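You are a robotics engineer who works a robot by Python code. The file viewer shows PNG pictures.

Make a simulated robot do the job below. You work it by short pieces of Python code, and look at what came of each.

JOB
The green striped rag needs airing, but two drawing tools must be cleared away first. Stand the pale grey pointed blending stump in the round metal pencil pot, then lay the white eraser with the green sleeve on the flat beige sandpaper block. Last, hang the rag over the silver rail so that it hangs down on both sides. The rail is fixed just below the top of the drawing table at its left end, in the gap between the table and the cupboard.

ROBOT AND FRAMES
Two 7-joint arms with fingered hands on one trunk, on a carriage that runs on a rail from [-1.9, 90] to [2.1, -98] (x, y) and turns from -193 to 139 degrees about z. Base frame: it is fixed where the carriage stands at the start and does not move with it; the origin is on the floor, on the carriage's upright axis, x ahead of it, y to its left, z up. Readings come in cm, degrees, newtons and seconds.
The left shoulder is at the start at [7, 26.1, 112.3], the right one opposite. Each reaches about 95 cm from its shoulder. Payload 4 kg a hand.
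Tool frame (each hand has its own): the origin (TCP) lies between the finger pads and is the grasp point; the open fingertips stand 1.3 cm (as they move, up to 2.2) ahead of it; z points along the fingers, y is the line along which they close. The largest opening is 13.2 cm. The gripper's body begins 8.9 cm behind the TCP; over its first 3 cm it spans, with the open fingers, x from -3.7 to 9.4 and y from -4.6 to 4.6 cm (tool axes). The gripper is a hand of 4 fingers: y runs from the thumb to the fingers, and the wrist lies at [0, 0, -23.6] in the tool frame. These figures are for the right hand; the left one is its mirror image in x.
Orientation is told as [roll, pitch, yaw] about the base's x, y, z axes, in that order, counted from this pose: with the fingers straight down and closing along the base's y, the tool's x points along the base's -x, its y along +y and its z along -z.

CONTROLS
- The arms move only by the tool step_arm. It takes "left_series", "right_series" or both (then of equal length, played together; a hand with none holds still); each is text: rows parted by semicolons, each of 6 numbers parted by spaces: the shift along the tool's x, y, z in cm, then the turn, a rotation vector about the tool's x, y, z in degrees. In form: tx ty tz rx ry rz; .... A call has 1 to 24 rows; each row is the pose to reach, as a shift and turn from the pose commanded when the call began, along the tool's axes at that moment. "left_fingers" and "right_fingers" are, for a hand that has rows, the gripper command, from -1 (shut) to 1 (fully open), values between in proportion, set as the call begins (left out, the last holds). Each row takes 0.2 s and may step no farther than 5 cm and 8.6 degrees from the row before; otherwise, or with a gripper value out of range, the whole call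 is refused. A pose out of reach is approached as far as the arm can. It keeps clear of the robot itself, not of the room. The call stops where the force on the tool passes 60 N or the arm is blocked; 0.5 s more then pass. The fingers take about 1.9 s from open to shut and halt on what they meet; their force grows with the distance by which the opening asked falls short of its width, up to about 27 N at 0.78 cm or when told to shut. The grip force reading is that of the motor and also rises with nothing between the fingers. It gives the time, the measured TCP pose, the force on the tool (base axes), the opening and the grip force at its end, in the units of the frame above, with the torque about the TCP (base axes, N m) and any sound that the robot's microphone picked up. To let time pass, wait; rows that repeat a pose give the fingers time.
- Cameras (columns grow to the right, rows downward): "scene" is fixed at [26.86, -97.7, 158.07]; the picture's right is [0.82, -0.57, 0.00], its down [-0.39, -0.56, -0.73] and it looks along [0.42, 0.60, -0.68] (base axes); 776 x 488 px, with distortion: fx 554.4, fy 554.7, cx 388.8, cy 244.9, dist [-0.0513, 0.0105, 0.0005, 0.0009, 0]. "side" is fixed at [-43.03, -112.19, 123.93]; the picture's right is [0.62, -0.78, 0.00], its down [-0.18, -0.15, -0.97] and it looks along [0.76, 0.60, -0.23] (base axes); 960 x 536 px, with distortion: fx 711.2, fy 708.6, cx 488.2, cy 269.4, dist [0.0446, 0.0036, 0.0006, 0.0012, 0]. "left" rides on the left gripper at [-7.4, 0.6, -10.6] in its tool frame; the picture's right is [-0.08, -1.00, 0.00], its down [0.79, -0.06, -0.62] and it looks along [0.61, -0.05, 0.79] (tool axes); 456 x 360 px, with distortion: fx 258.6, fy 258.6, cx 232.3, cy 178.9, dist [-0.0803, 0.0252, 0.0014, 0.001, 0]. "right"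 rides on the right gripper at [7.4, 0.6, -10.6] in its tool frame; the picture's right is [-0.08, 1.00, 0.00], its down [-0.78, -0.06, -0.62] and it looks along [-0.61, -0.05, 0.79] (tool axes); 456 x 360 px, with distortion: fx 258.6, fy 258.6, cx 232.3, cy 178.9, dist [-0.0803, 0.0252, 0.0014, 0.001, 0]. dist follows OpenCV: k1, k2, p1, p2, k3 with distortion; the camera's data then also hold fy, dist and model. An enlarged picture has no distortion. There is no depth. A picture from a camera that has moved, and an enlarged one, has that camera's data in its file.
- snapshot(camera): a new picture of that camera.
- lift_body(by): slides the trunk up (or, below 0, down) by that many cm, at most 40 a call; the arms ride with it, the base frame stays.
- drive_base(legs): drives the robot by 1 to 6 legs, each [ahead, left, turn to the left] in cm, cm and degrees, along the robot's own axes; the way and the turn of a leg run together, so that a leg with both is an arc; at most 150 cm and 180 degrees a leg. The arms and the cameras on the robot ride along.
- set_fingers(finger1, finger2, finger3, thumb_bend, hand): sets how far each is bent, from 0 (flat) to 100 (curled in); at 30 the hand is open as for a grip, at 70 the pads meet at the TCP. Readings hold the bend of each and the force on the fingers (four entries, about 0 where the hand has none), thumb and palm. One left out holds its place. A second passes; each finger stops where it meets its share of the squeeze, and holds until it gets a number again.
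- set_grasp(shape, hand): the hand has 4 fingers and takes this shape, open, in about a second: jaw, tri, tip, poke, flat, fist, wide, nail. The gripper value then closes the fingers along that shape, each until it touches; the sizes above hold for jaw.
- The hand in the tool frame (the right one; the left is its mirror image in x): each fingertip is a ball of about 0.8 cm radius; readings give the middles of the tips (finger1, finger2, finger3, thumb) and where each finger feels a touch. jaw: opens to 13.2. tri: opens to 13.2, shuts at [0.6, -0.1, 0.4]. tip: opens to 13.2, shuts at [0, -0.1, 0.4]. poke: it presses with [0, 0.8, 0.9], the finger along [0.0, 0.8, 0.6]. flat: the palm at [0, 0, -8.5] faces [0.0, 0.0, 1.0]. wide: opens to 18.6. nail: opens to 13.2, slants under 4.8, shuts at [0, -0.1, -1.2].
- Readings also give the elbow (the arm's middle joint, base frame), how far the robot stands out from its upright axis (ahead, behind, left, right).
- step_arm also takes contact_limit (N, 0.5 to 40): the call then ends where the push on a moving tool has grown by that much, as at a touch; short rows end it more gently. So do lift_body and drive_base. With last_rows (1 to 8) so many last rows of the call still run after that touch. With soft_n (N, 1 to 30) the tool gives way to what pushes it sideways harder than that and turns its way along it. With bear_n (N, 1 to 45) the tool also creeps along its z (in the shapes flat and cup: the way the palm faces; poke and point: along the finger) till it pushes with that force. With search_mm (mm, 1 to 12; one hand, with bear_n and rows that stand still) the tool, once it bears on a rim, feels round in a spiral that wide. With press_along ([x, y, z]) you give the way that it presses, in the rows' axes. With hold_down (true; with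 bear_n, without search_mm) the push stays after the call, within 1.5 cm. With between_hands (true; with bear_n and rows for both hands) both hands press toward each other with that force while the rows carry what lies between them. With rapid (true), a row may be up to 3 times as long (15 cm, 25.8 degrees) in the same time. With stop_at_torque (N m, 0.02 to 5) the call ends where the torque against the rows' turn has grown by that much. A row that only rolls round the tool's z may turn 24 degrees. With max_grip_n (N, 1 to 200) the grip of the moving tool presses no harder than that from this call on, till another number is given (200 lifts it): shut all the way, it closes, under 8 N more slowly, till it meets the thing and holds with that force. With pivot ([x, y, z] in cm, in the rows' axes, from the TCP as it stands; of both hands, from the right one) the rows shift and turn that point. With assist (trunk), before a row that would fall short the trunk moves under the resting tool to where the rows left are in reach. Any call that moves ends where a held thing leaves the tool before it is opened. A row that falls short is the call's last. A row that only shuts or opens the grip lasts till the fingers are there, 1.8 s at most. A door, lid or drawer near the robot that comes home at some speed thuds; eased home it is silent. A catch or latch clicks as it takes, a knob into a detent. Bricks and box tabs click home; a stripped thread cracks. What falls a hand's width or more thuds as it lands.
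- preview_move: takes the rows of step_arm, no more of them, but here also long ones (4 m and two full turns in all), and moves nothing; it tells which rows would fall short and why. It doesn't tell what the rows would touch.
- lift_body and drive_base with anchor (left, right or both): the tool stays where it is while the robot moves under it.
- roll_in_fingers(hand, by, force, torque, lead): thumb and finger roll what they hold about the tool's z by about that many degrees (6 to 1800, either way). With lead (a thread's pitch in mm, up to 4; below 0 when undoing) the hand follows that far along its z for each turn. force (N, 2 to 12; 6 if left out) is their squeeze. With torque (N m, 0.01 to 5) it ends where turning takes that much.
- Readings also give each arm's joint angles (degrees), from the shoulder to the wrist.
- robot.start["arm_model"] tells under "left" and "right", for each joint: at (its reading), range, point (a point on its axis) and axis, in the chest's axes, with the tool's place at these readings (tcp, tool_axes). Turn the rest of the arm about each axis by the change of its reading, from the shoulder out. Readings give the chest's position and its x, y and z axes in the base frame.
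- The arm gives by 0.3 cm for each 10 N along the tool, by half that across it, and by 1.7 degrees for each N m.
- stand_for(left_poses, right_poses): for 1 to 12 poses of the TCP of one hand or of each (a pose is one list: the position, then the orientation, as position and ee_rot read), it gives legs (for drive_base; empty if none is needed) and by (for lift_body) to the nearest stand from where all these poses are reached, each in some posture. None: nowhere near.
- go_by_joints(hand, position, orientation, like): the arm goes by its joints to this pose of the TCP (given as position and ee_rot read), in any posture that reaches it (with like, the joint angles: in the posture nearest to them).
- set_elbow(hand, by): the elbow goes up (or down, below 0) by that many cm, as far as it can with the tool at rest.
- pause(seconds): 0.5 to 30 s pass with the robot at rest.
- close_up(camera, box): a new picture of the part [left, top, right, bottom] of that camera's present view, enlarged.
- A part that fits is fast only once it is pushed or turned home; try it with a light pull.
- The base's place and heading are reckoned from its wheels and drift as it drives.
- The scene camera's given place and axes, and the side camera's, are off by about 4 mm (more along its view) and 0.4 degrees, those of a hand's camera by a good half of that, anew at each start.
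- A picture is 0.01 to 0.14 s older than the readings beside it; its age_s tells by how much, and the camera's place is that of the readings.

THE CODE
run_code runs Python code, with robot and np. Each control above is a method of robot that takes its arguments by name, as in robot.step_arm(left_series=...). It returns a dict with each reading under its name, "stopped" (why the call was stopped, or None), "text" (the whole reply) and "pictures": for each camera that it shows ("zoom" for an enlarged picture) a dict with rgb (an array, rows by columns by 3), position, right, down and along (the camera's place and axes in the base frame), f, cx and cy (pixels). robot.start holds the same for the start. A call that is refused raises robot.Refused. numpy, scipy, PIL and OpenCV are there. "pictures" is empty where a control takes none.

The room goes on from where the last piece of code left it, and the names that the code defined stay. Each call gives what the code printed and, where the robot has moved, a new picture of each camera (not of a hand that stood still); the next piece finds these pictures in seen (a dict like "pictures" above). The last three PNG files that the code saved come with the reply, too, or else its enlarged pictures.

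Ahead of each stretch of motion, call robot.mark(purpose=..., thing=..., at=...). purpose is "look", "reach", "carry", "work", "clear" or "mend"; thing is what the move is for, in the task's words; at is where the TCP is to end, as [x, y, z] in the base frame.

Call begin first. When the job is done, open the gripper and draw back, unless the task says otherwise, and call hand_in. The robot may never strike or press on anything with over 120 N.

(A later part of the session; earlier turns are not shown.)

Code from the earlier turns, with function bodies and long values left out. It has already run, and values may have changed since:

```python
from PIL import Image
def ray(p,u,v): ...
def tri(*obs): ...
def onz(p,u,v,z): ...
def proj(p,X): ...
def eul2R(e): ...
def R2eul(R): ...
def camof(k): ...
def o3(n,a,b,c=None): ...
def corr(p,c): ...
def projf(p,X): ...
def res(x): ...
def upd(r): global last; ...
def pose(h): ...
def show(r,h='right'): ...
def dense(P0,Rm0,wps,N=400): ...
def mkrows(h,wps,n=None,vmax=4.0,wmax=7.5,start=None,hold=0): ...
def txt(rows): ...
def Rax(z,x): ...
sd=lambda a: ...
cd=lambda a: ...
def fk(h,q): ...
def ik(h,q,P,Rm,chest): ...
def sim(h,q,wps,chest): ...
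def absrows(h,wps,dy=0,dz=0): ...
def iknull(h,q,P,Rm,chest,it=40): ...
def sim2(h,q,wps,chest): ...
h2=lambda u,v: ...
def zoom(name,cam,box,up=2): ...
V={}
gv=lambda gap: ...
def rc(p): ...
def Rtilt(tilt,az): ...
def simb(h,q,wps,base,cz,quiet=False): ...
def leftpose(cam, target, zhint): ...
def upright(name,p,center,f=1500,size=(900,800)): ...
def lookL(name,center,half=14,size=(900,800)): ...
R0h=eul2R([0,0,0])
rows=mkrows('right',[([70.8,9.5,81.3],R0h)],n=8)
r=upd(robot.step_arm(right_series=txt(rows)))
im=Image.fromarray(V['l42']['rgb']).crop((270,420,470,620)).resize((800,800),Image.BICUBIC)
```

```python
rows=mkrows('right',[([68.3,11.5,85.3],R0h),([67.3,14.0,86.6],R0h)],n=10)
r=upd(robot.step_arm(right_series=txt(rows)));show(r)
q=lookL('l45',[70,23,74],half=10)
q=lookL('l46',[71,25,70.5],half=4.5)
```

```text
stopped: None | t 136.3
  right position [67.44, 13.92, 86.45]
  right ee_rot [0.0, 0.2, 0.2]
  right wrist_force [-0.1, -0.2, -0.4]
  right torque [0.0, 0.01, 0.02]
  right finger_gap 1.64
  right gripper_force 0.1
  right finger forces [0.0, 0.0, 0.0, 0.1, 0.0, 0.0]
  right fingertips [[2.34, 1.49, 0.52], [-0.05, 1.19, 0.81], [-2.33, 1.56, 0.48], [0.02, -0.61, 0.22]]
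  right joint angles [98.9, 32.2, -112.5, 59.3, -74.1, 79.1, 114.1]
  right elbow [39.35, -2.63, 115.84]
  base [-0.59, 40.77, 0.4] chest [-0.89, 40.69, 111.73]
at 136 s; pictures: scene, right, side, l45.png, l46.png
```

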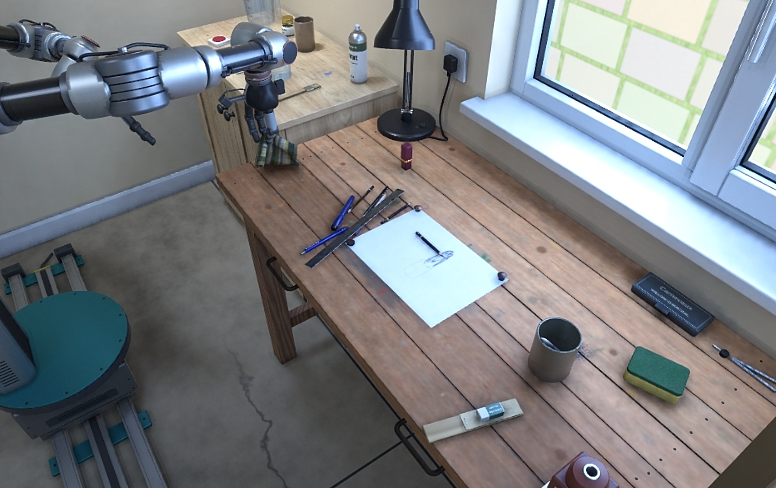

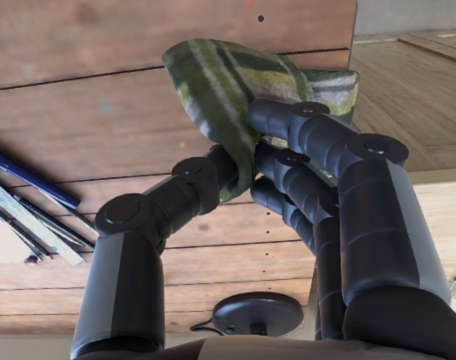

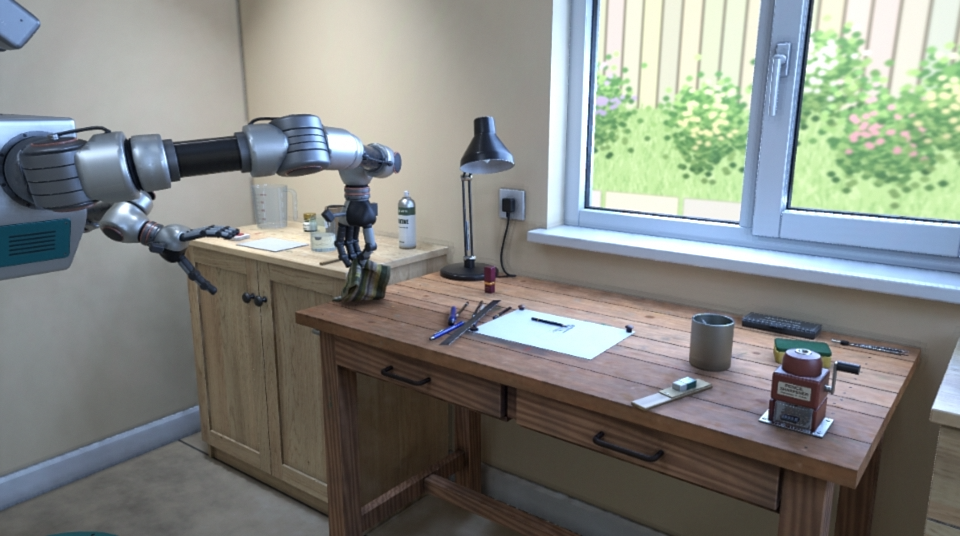

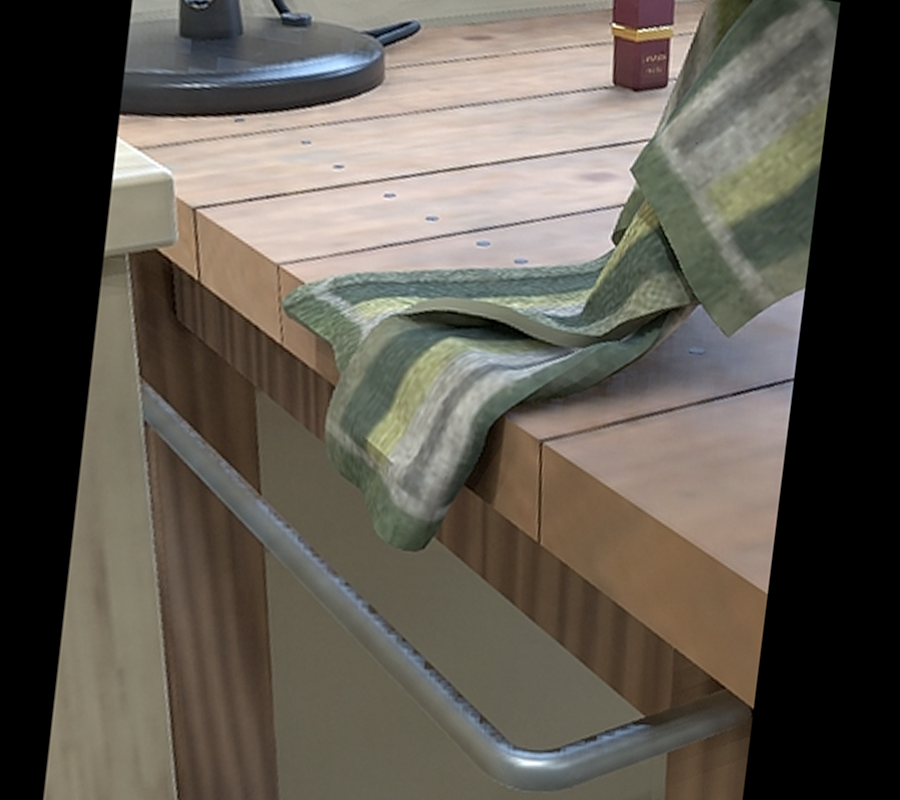

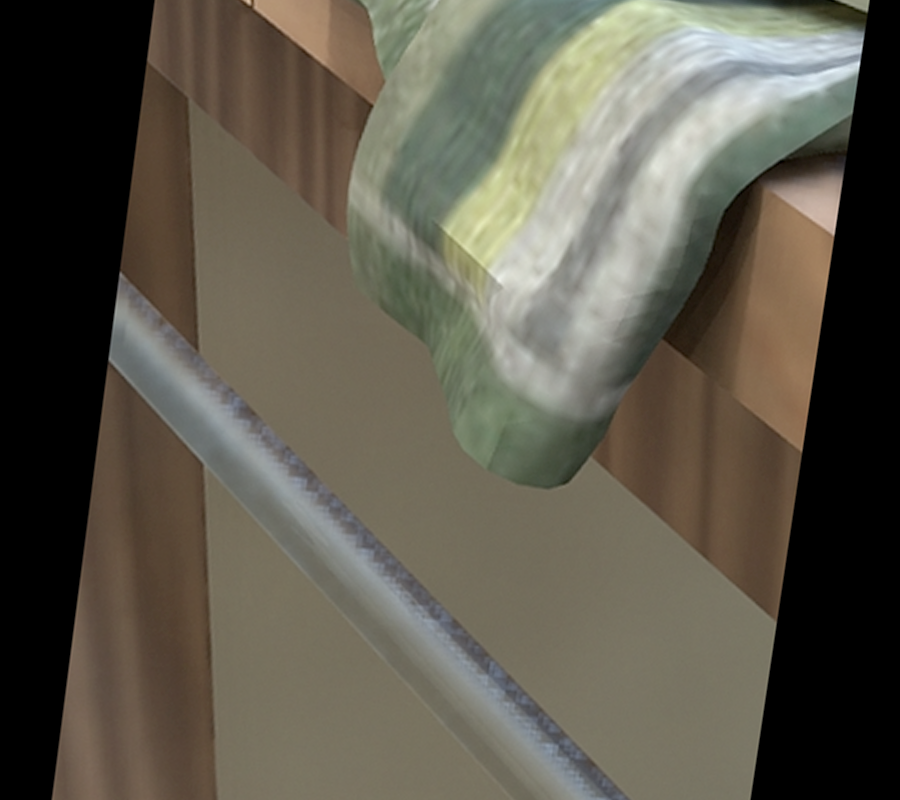

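```python
rows=mkrows('right',[([68.0,19.3,86.3],R0h)],n=10)
r=upd(robot.step_arm(right_series=txt(rows)));show(r)
q=lookL('l47',[70,23,74],half=10)
q=lookL('l48',[71,25,70.5],half=4.5)
```

```text
stopped: None | t 138.7
  right position [67.83, 19.51, 86.25]
  right ee_rot [-0.3, -0.3, -0.3]
  right wrist_force [-0.8, -0.7, -0.6]
  right torque [0.0, -0.04, -0.03]
  right finger_gap 1.64
  right gripper_force 0.1
  right finger forces [0.0, 0.0, 0.1, 0.0, 0.0, 0.0]
  right fingertips [[2.34, 1.49, 0.52], [-0.05, 1.19, 0.81], [-2.33, 1.56, 0.48], [0.05, -0.58, 0.1]]
  right joint angles [98.2, 26.2, -111.9, 57.6, -74.1, 78.8, 119.1]
  right elbow [40.88, 1.11, 115.57]
  base [-0.59, 40.77, 0.4] chest [-0.89, 40.7, 111.73]
at 139 s; pictures: scene, right, side, l47.png, l48.png
```

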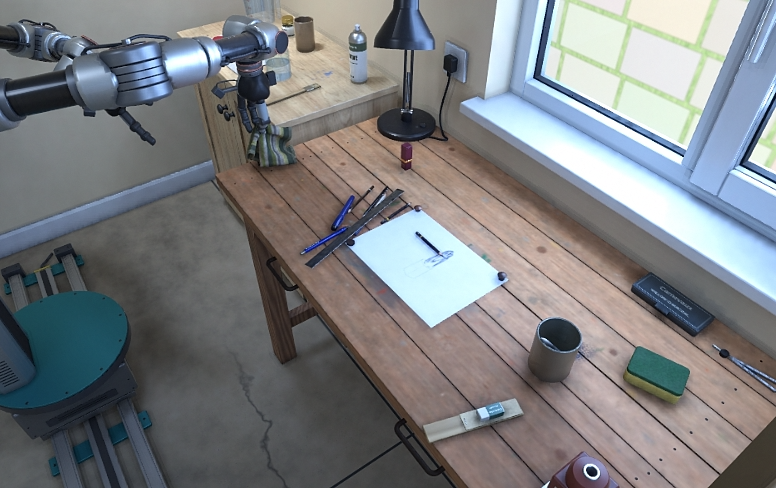

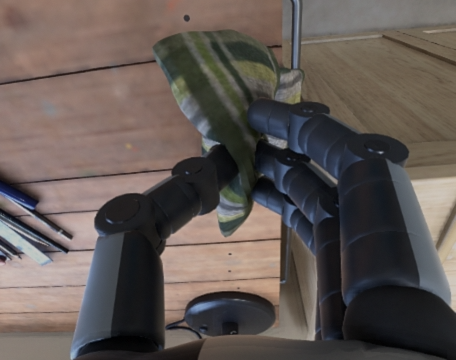

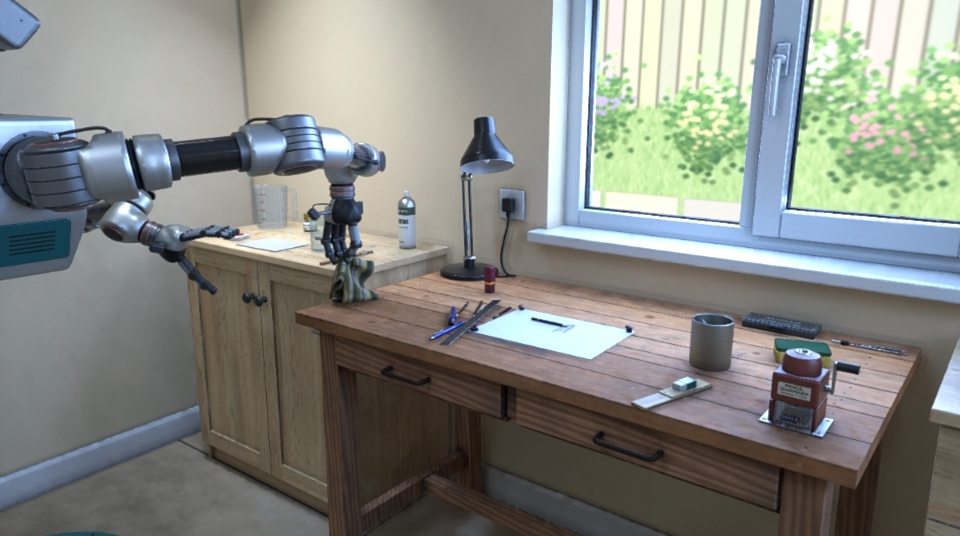

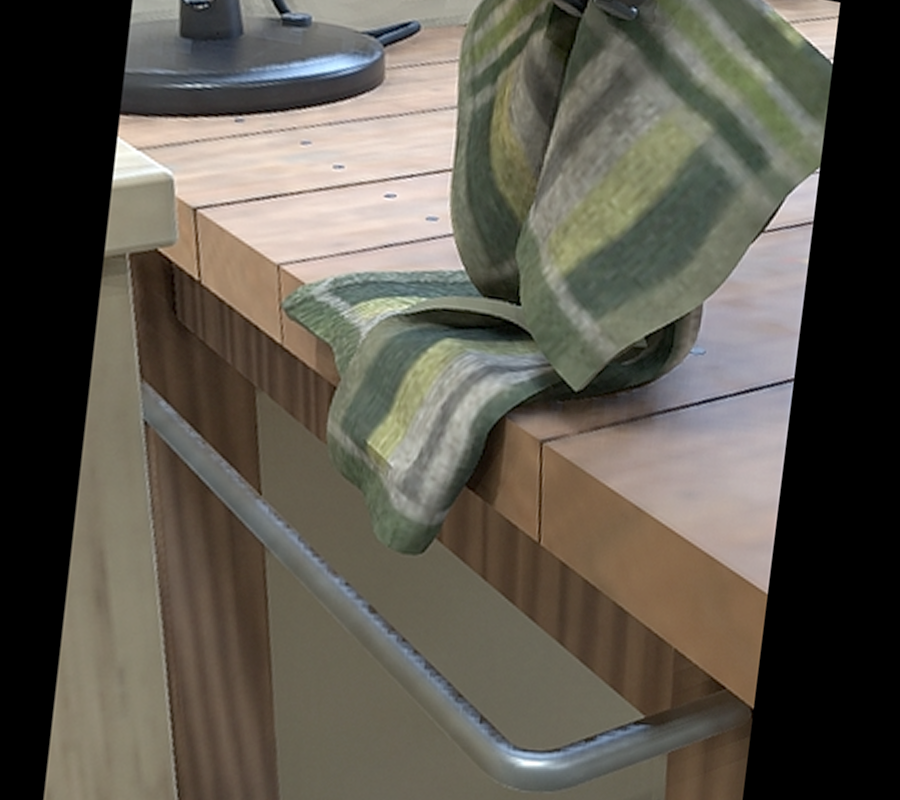

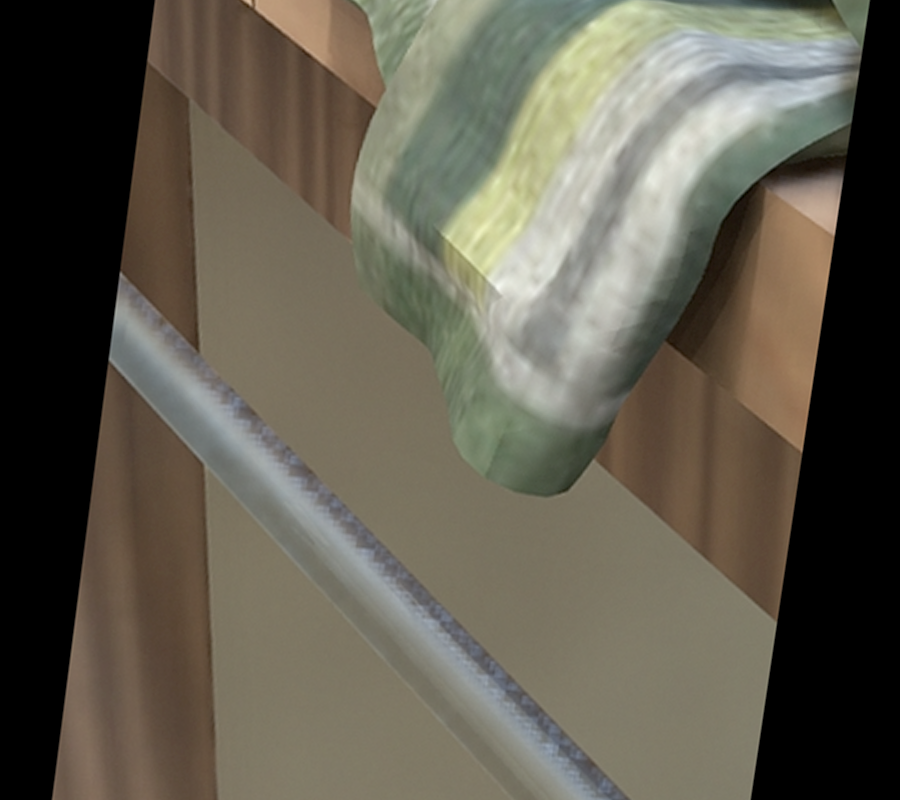

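```python
rows=mkrows('right',[([68.0,21.3,89.0],R0h)],n=8)
r=upd(robot.step_arm(right_series=txt(rows)));show(r)
q=lookL('l49',[70,23,75],half=11)
```

```text
stopped: None | t 141.1
  right position [68.18, 21.06, 89.15]
  right ee_rot [0.3, -0.2, 0.0]
  right wrist_force [-0.3, 0.1, -0.9]
  right torque [-0.02, 0.0, 0.0]
  right finger_gap 1.64
  right gripper_force 0.1
  right finger forces [0.0, 0.0, 0.1, 0.0, 0.0, 0.0]
  right fingertips [[2.34, 1.49, 0.52], [-0.05, 1.19, 0.81], [-2.33, 1.56, 0.48], [0.05, -0.58, 0.1]]
  right joint angles [99.9, 24.5, -110.7, 56.1, -72.8, 81.4, 118.8]
  right elbow [41.25, 2.3, 116.51]
  base [-0.59, 40.77, 0.4] chest [-0.88, 40.69, 111.73]
at 142 s; pictures: scene, right, side, l49.png
```

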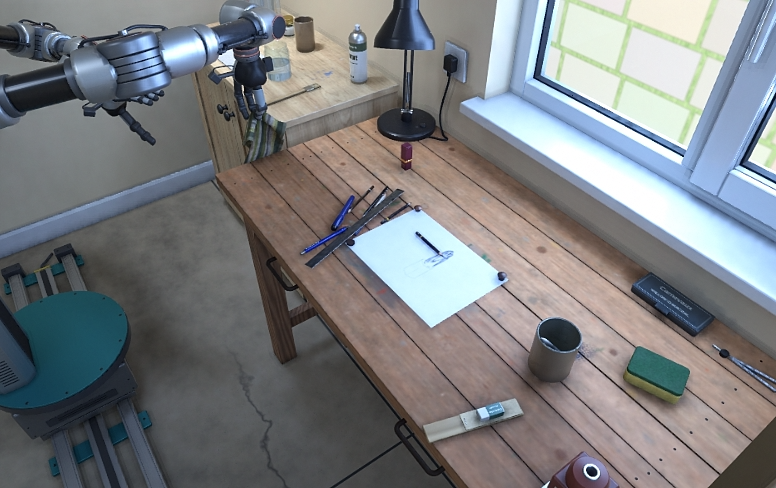

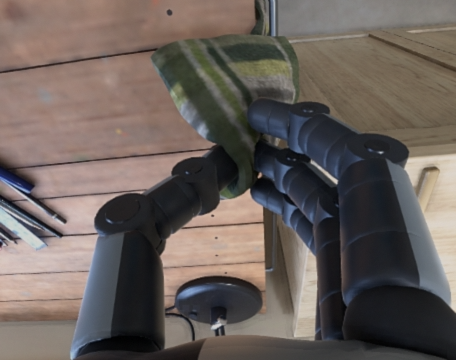

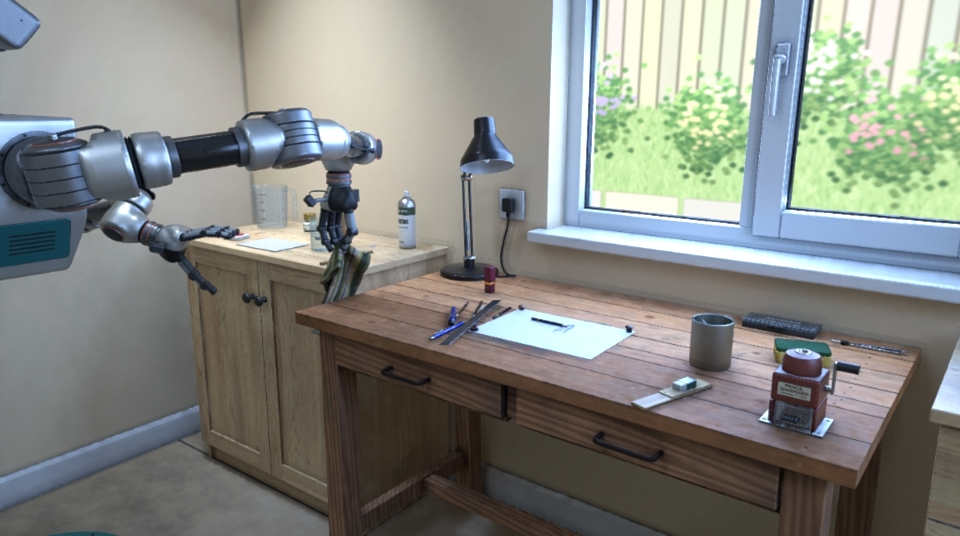

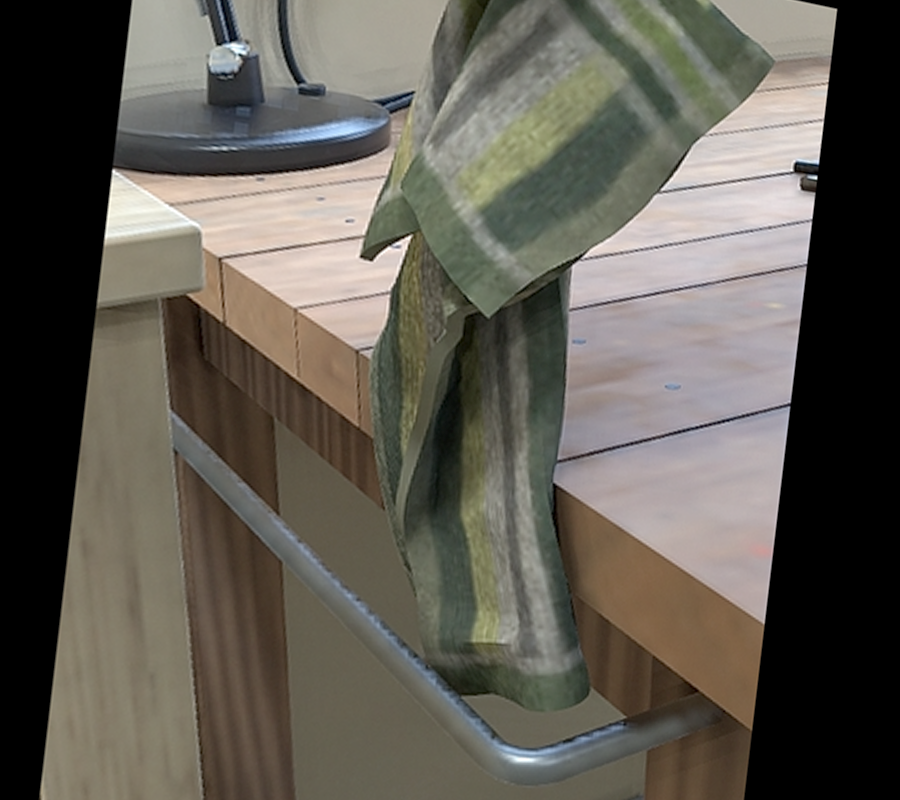

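```python
q=lookL('l50',[67,25,70],half=5)
pr=zoom('r50','right',[230,0,320,70])
```

```text
at 142 s; pictures: l50.png, r50.png
```

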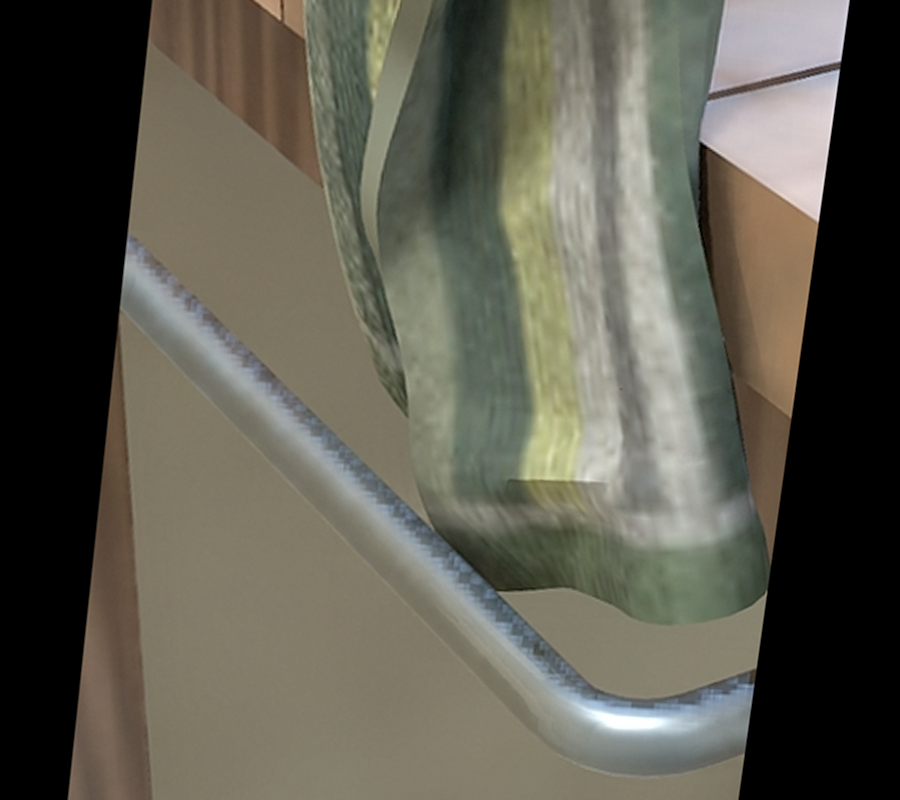

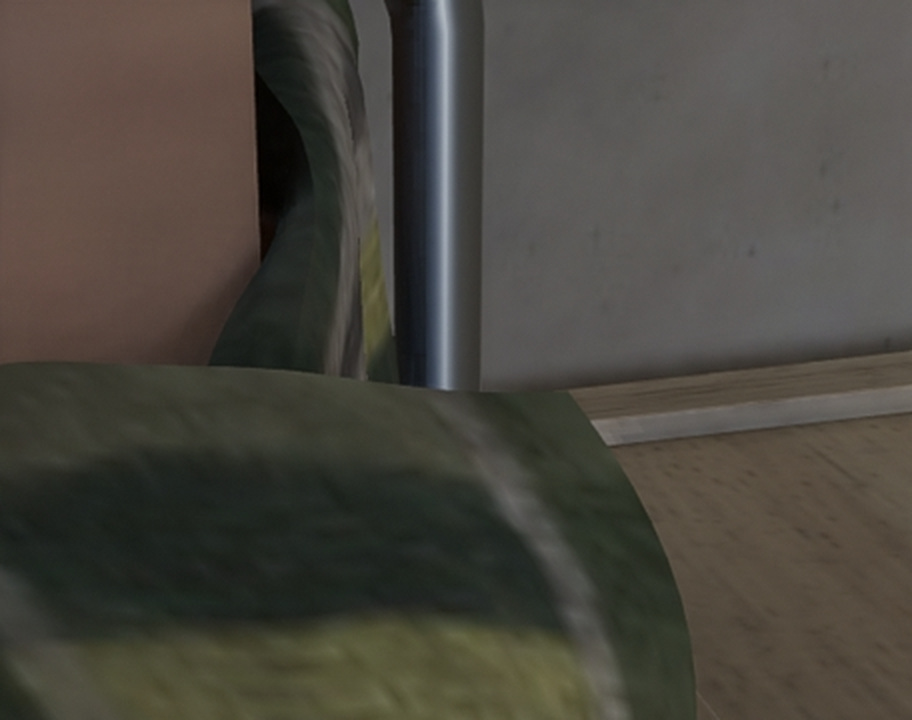

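```python
robot.mark(purpose='work',thing='green striped rag: lower it over the silver rail',at=[69.9,26.5,78])
rows=mkrows('right',[([69.5,23.4,87],R0h),([70.0,25.6,83],R0h),([69.9,26.6,78],R0h)],n=14)
r=upd(robot.step_arm(right_series=txt(rows)));show(r)
q=lookL('l51',[69,25,69],half=14)
```

```text
stopped: None | t 145.5
  right position [69.65, 26.58, 78.02]
  right ee_rot [0.0, 0.3, 0.1]
  right wrist_force [-0.1, -0.5, -0.8]
  right torque [-0.03, 0.0, -0.05]
  right finger_gap 1.64
  right gripper_force 0.1
  right finger forces [0.1, 0.1, 0.1, 0.0, 0.0, 0.1]
  right fingertips [[2.34, 1.49, 0.52], [-0.05, 1.19, 0.81], [-2.33, 1.56, 0.48], [0.05, -0.58, 0.1]]
  right joint angles [88.9, 14.1, -111.7, 43.9, -74.4, 74.5, 118.0]
  right elbow [43.14, 8.85, 110.03]
  base [-0.59, 40.77, 0.4] chest [-0.89, 40.71, 111.73]
at 146 s; pictures: scene, right, side, l51.png
```

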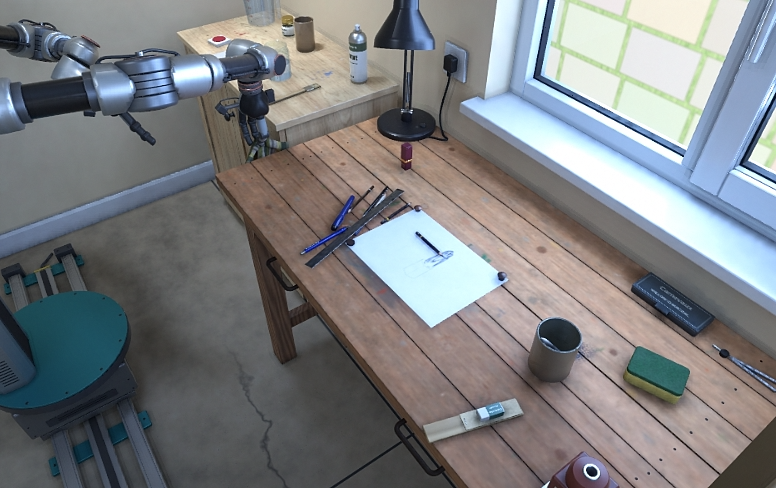

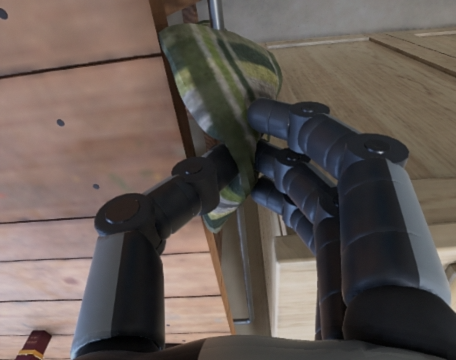

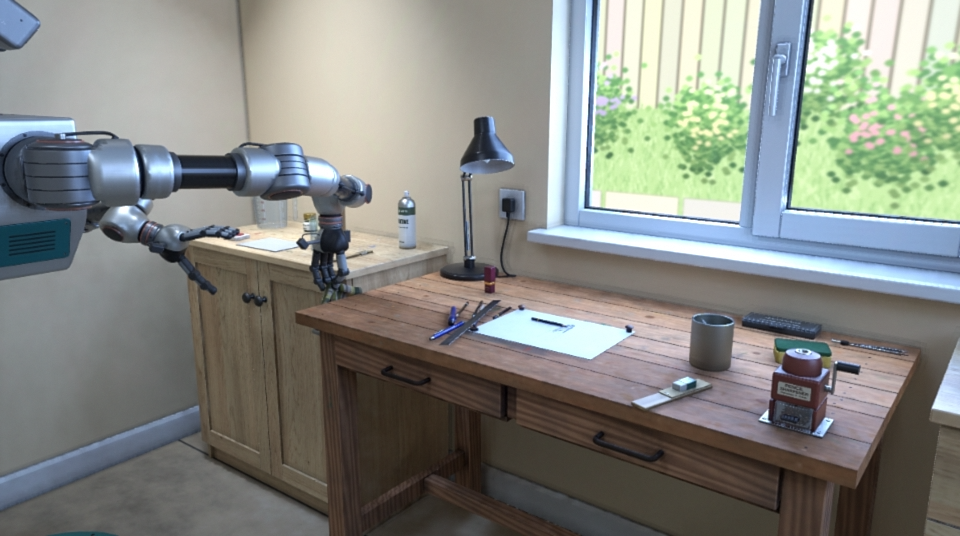

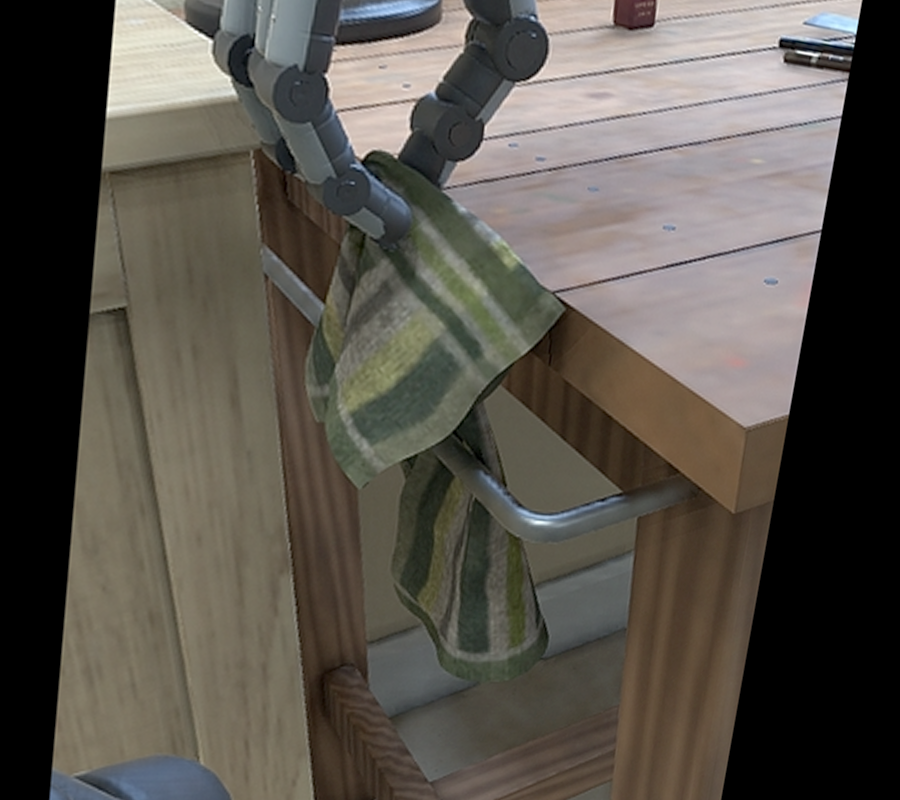

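```python
robot.mark(purpose='work',thing='green striped rag: drape it over the silver rail',at=[67.9,31.4,70.3])
rows=mkrows('right',[([69.2,27.9,74.8],eul2R([-3,0,0])),([68.3,30.0,72.8],eul2R([-7,0,0])),([67.9,31.4,70.3],eul2R([-10,0,0]))],n=11)
pv=robot.preview_move(right_series=txt(rows))['text'];print(pv)
if 'every row' in pv:
    r=upd(robot.step_arm(right_series=txt(rows),contact_limit=5));show(r)
    q=lookL('l52',[69,27,66],half=14)
```

```text
every row is in reach
right fingertips at the last pose, as now bent (base frame): [[65.7, 32.9, 69.5], [68.0, 32.5, 69.3], [70.3, 32.8, 69.5], [68.0, 30.9, 70.3]]
stopped: None | t 150.7
  right position [67.99, 31.56, 70.22]
  right ee_rot [-10.0, 0.0, -0.1]
  right wrist_force [0.3, -0.2, 0.4]
  right torque [0.01, 0.01, 0.0]
  right finger_gap 1.65
  right gripper_force 0.0
  right finger forces [0.1, 0.1, 0.0, 0.0, 0.0, 0.0]
  right fingertips [[2.34, 1.49, 0.52], [-0.05, 1.19, 0.81], [-2.33, 1.56, 0.48], [-0.02, -0.54, 0.26]]
  right joint angles [82.3, 0.7, -117.1, 32.5, -79.7, 74.4, 123.3]
  right elbow [42.98, 17.18, 105.29]
  base [-0.59, 40.77, 0.4] chest [-0.89, 40.7, 111.73]
at 151 s; pictures: scene, right, side, l52.png
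```

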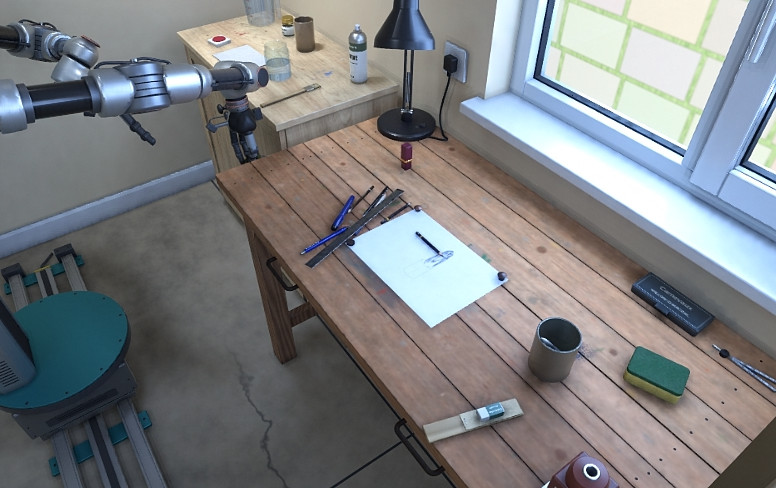

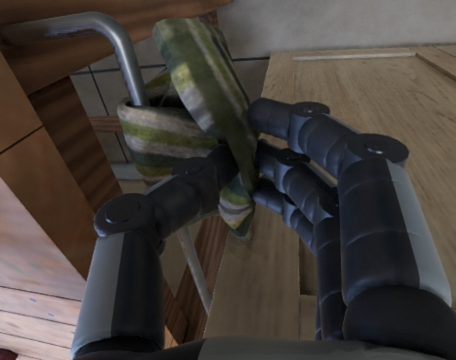

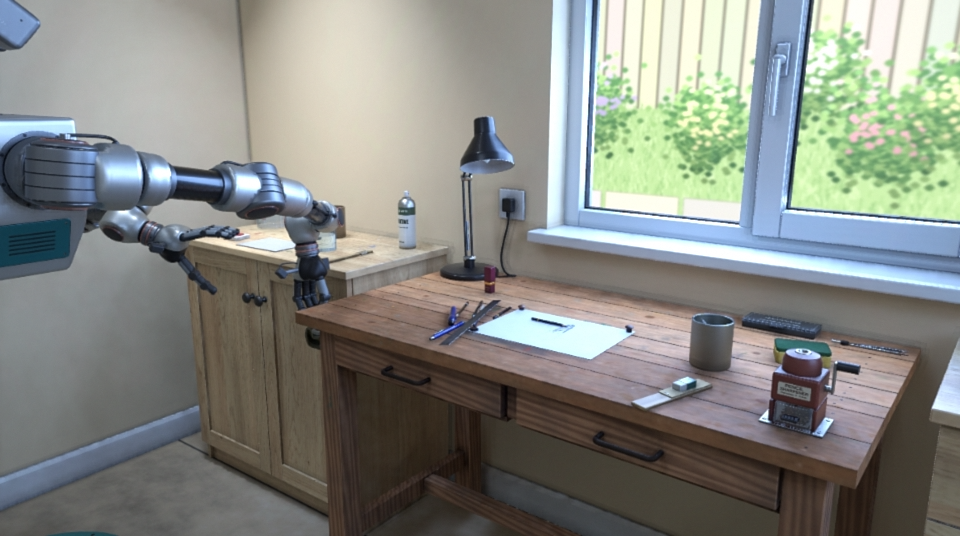

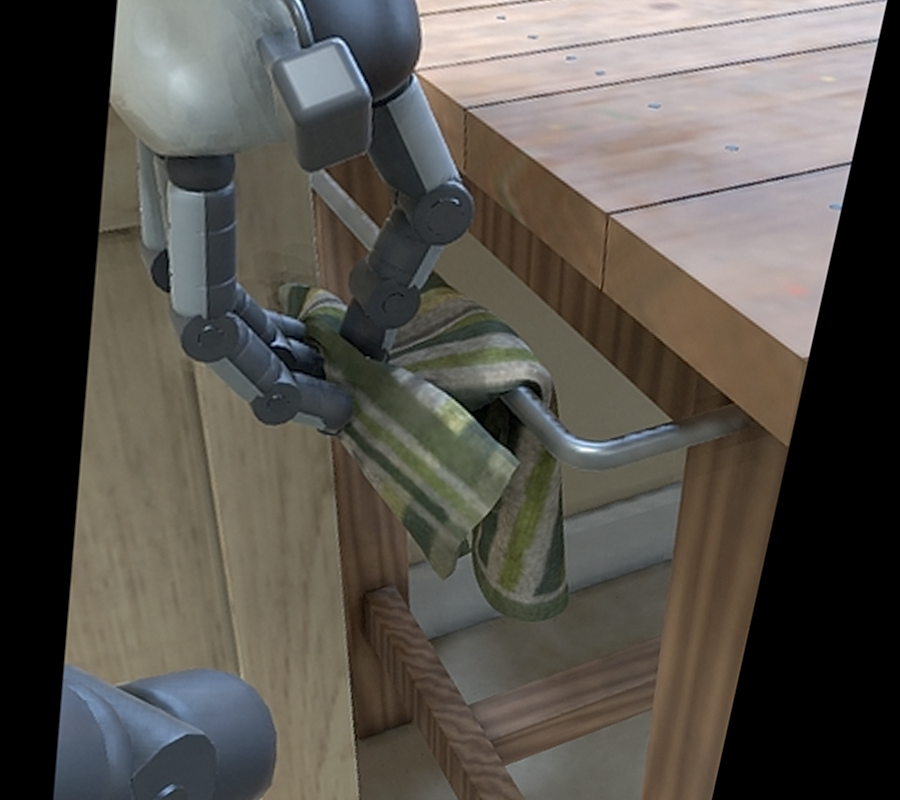

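```python
q=V['l52']
for u,v in[(530,618),(565,605),(490,595)]:
    o,d=ray(q,u,v);print([(o+d*(y-o[1])/d[1]).round(1) for y in(22,23.5,25)])
pr=zoom('r53','right',[90,0,290,160])
Rf=eul2R([-20,0,0])
rows=mkrows('right',[([67.6,29.6,69.8],Rf)],n=6)
print(robot.preview_move(right_series=txt(rows+absrows('right',[([66.5,33,73],eul2R([-12,0,0])),([62,34,85],eul2R([0,0,0]))])))['text'])
P,Rm=pose('right')
print('knuckle',tri((q,445,212),(rc(seen['right']),122,212)))
```

```text
[array([70.9, 22. , 50.8]), array([68.1, 23.5, 53.9]), array([65.3, 25. , 57. ])]
[array([67.7, 22. , 54.5]), array([65.2, 23.5, 57.3]), array([62.6, 25. , 60.1])]
[array([75.4, 22. , 48.4]), array([72.3, 23.5, 51.7]), array([69.2, 25. , 54.9])]
every row is in reach
right fingertips at the last pose, as now bent (base frame): [[59.7, 35.4, 84.6], [62.0, 35.1, 84.3], [64.3, 35.4, 84.6], [62.0, 33.3, 84.9]]
knuckle (array([67.58, 27.79, 74.6 ]), [0.0, 0.0])
at 151 s; pictures: scene, side, r53.png
```

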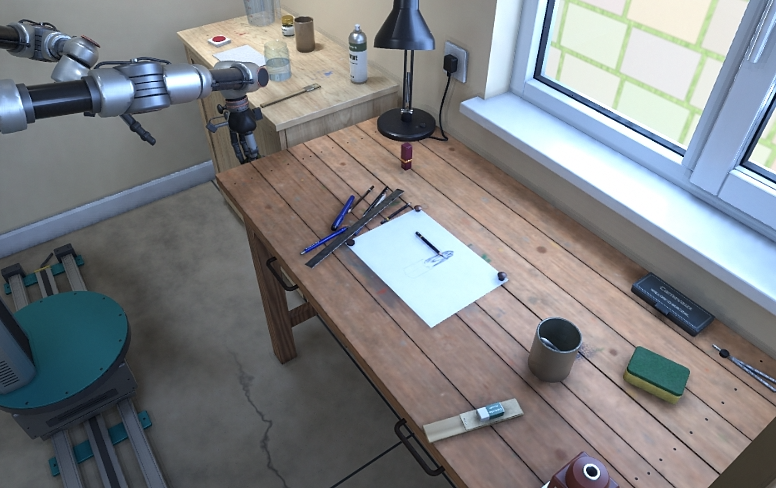

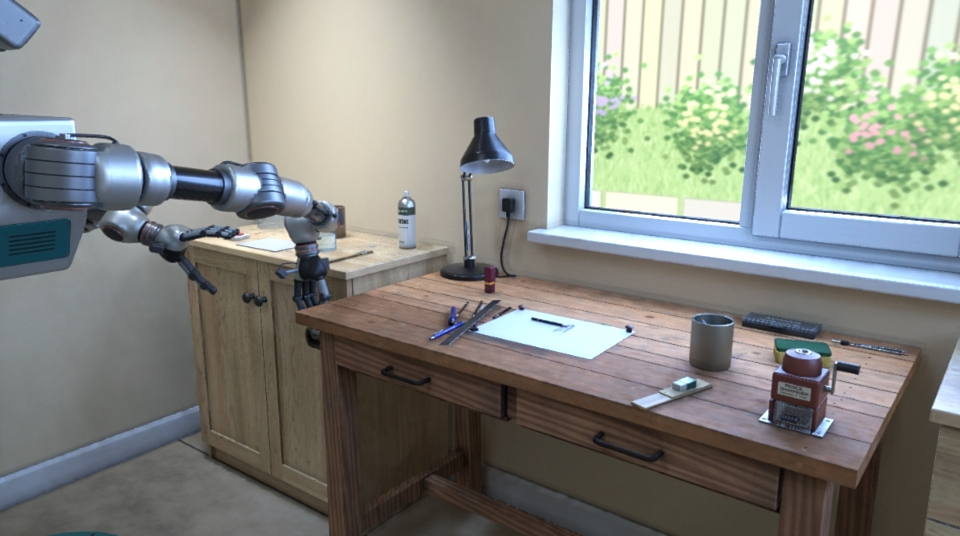

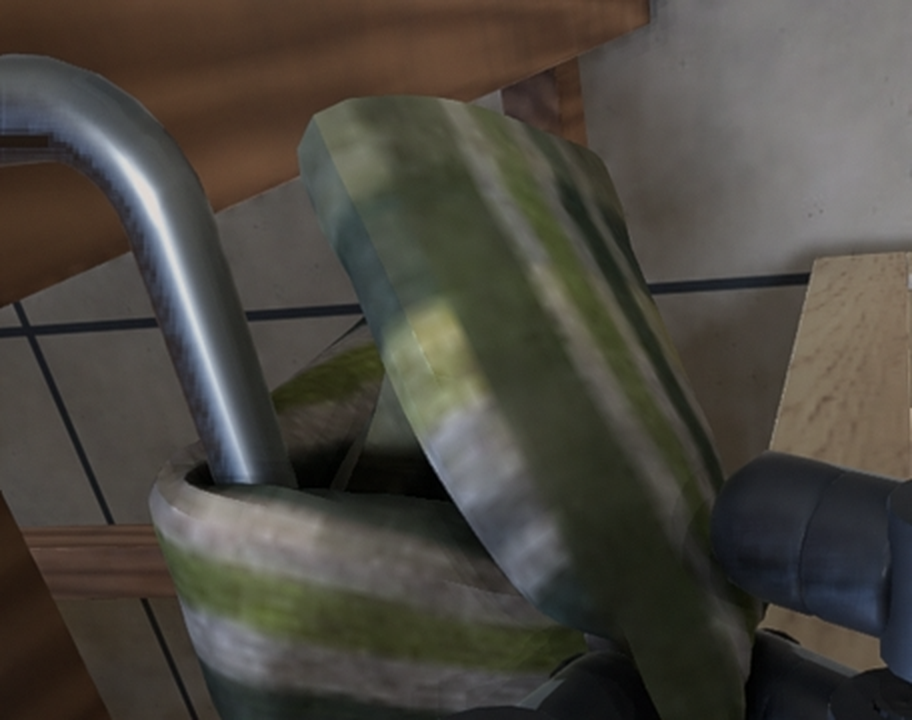

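```python
Rf=eul2R([-16,0,0])
robot.mark(purpose='work',thing='green striped rag: even out the two sides on the silver rail',at=[67.7,29.6,70.0])
r=upd(robot.step_arm(right_series=txt(mkrows('right',[([67.7,29.6,70.0],Rf)],n=5)),contact_limit=4));show(r)
q=lookL('l54',[69,27,66],half=14)
```

```text
stopped: None | t 152.4
  right position [67.78, 29.56, 70.07]
  right ee_rot [-15.9, 0.2, -0.1]
  right wrist_force [-0.1, 0.0, -0.5]
  right torque [0.02, -0.03, 0.0]
  right finger_gap 1.65
  right gripper_force 0.1
  right finger forces [0.0, 0.1, 0.0, 0.0, 0.1, 0.1]
  right fingertips [[2.34, 1.49, 0.52], [-0.05, 1.19, 0.81], [-2.33, 1.56, 0.48], [-0.02, -0.54, 0.26]]
  right joint angles [82.5, -0.5, -119.8, 31.4, -81.8, 77.1, 124.1]
  right elbow [43.03, 17.81, 105.33]
  base [-0.59, 40.77, 0.4] chest [-0.89, 40.7, 111.73]
at 153 s; pictures: scene, right, side, l54.png
```

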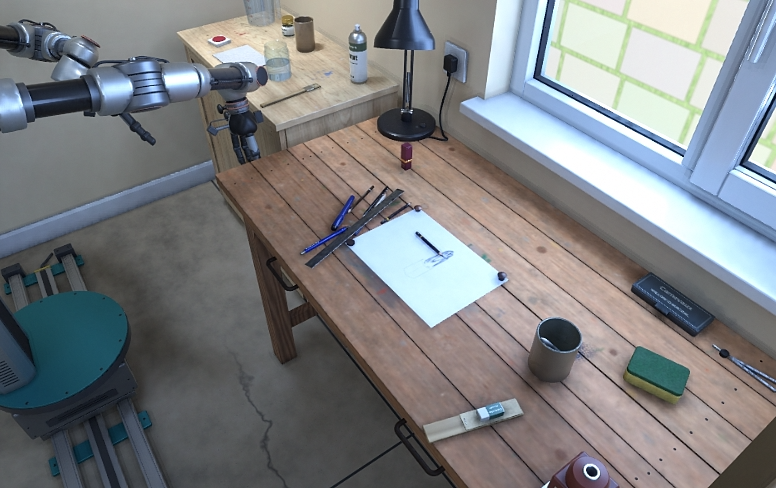

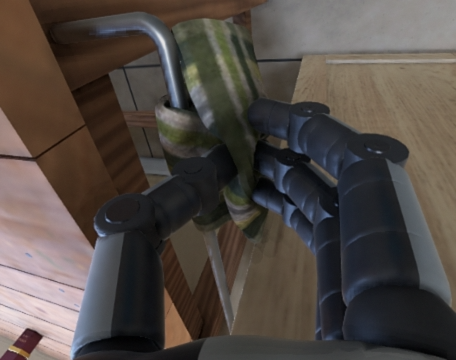

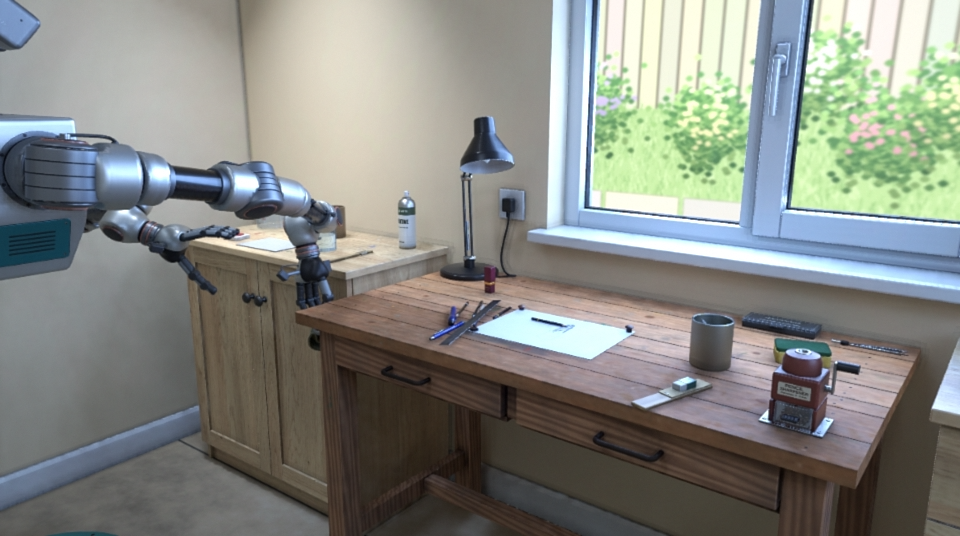

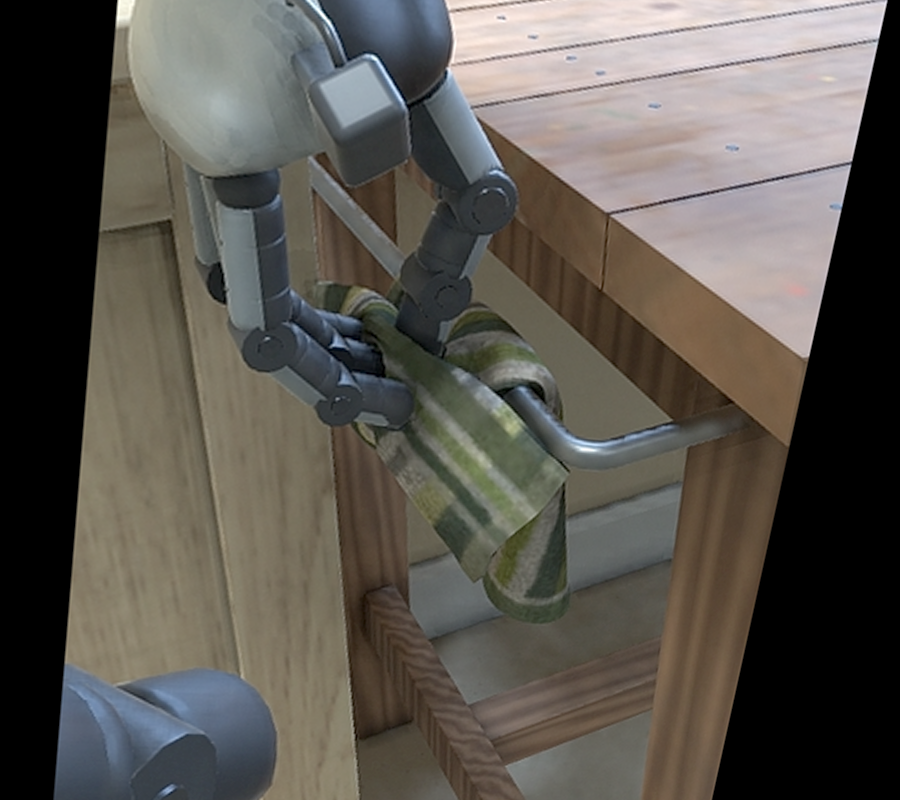

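```python
robot.mark(purpose='clear',thing='green striped rag on the silver rail',at=[62,36,85])
r=upd(robot.set_fingers(finger1=46,finger2=46,finger3=46,thumb_bend=68,hand='right'));show(r);print(r['text'][-60:])
q=lookL('l55',[69,27,64],half=15)
```

```text
stopped: None | t 153.8
  right position [67.77, 29.58, 70.07]
  right ee_rot [-15.9, 0.2, -0.1]
  right wrist_force [0.0, 0.3, -0.1]
  right torque [0.02, 0.02, -0.01]
  right finger_gap 4.23
  right gripper_force 0.0
  right finger forces [0.1, 0.0, 0.0, 0.0, 0.0, 0.0]
  right fingertips [[2.25, 3.99, 0.54], [-0.06, 2.63, 0.71], [-2.26, 3.79, 0.76], [0.02, -1.33, 0.48]]
  right joint angles [82.5, -0.5, -119.7, 31.3, -81.8, 77.2, 124.1]
  right elbow [43.03, 17.81, 105.33]
  base [-0.59, 40.77, 0.4] chest [-0.89, 40.7, 111.73]
: [[1.0, 0.0045, 0.0], [-0.0045, 1.0, 0.0], [0.0, 0.0, 1.0]]
at 154 s; pictures: scene, right, side, l55.png
```

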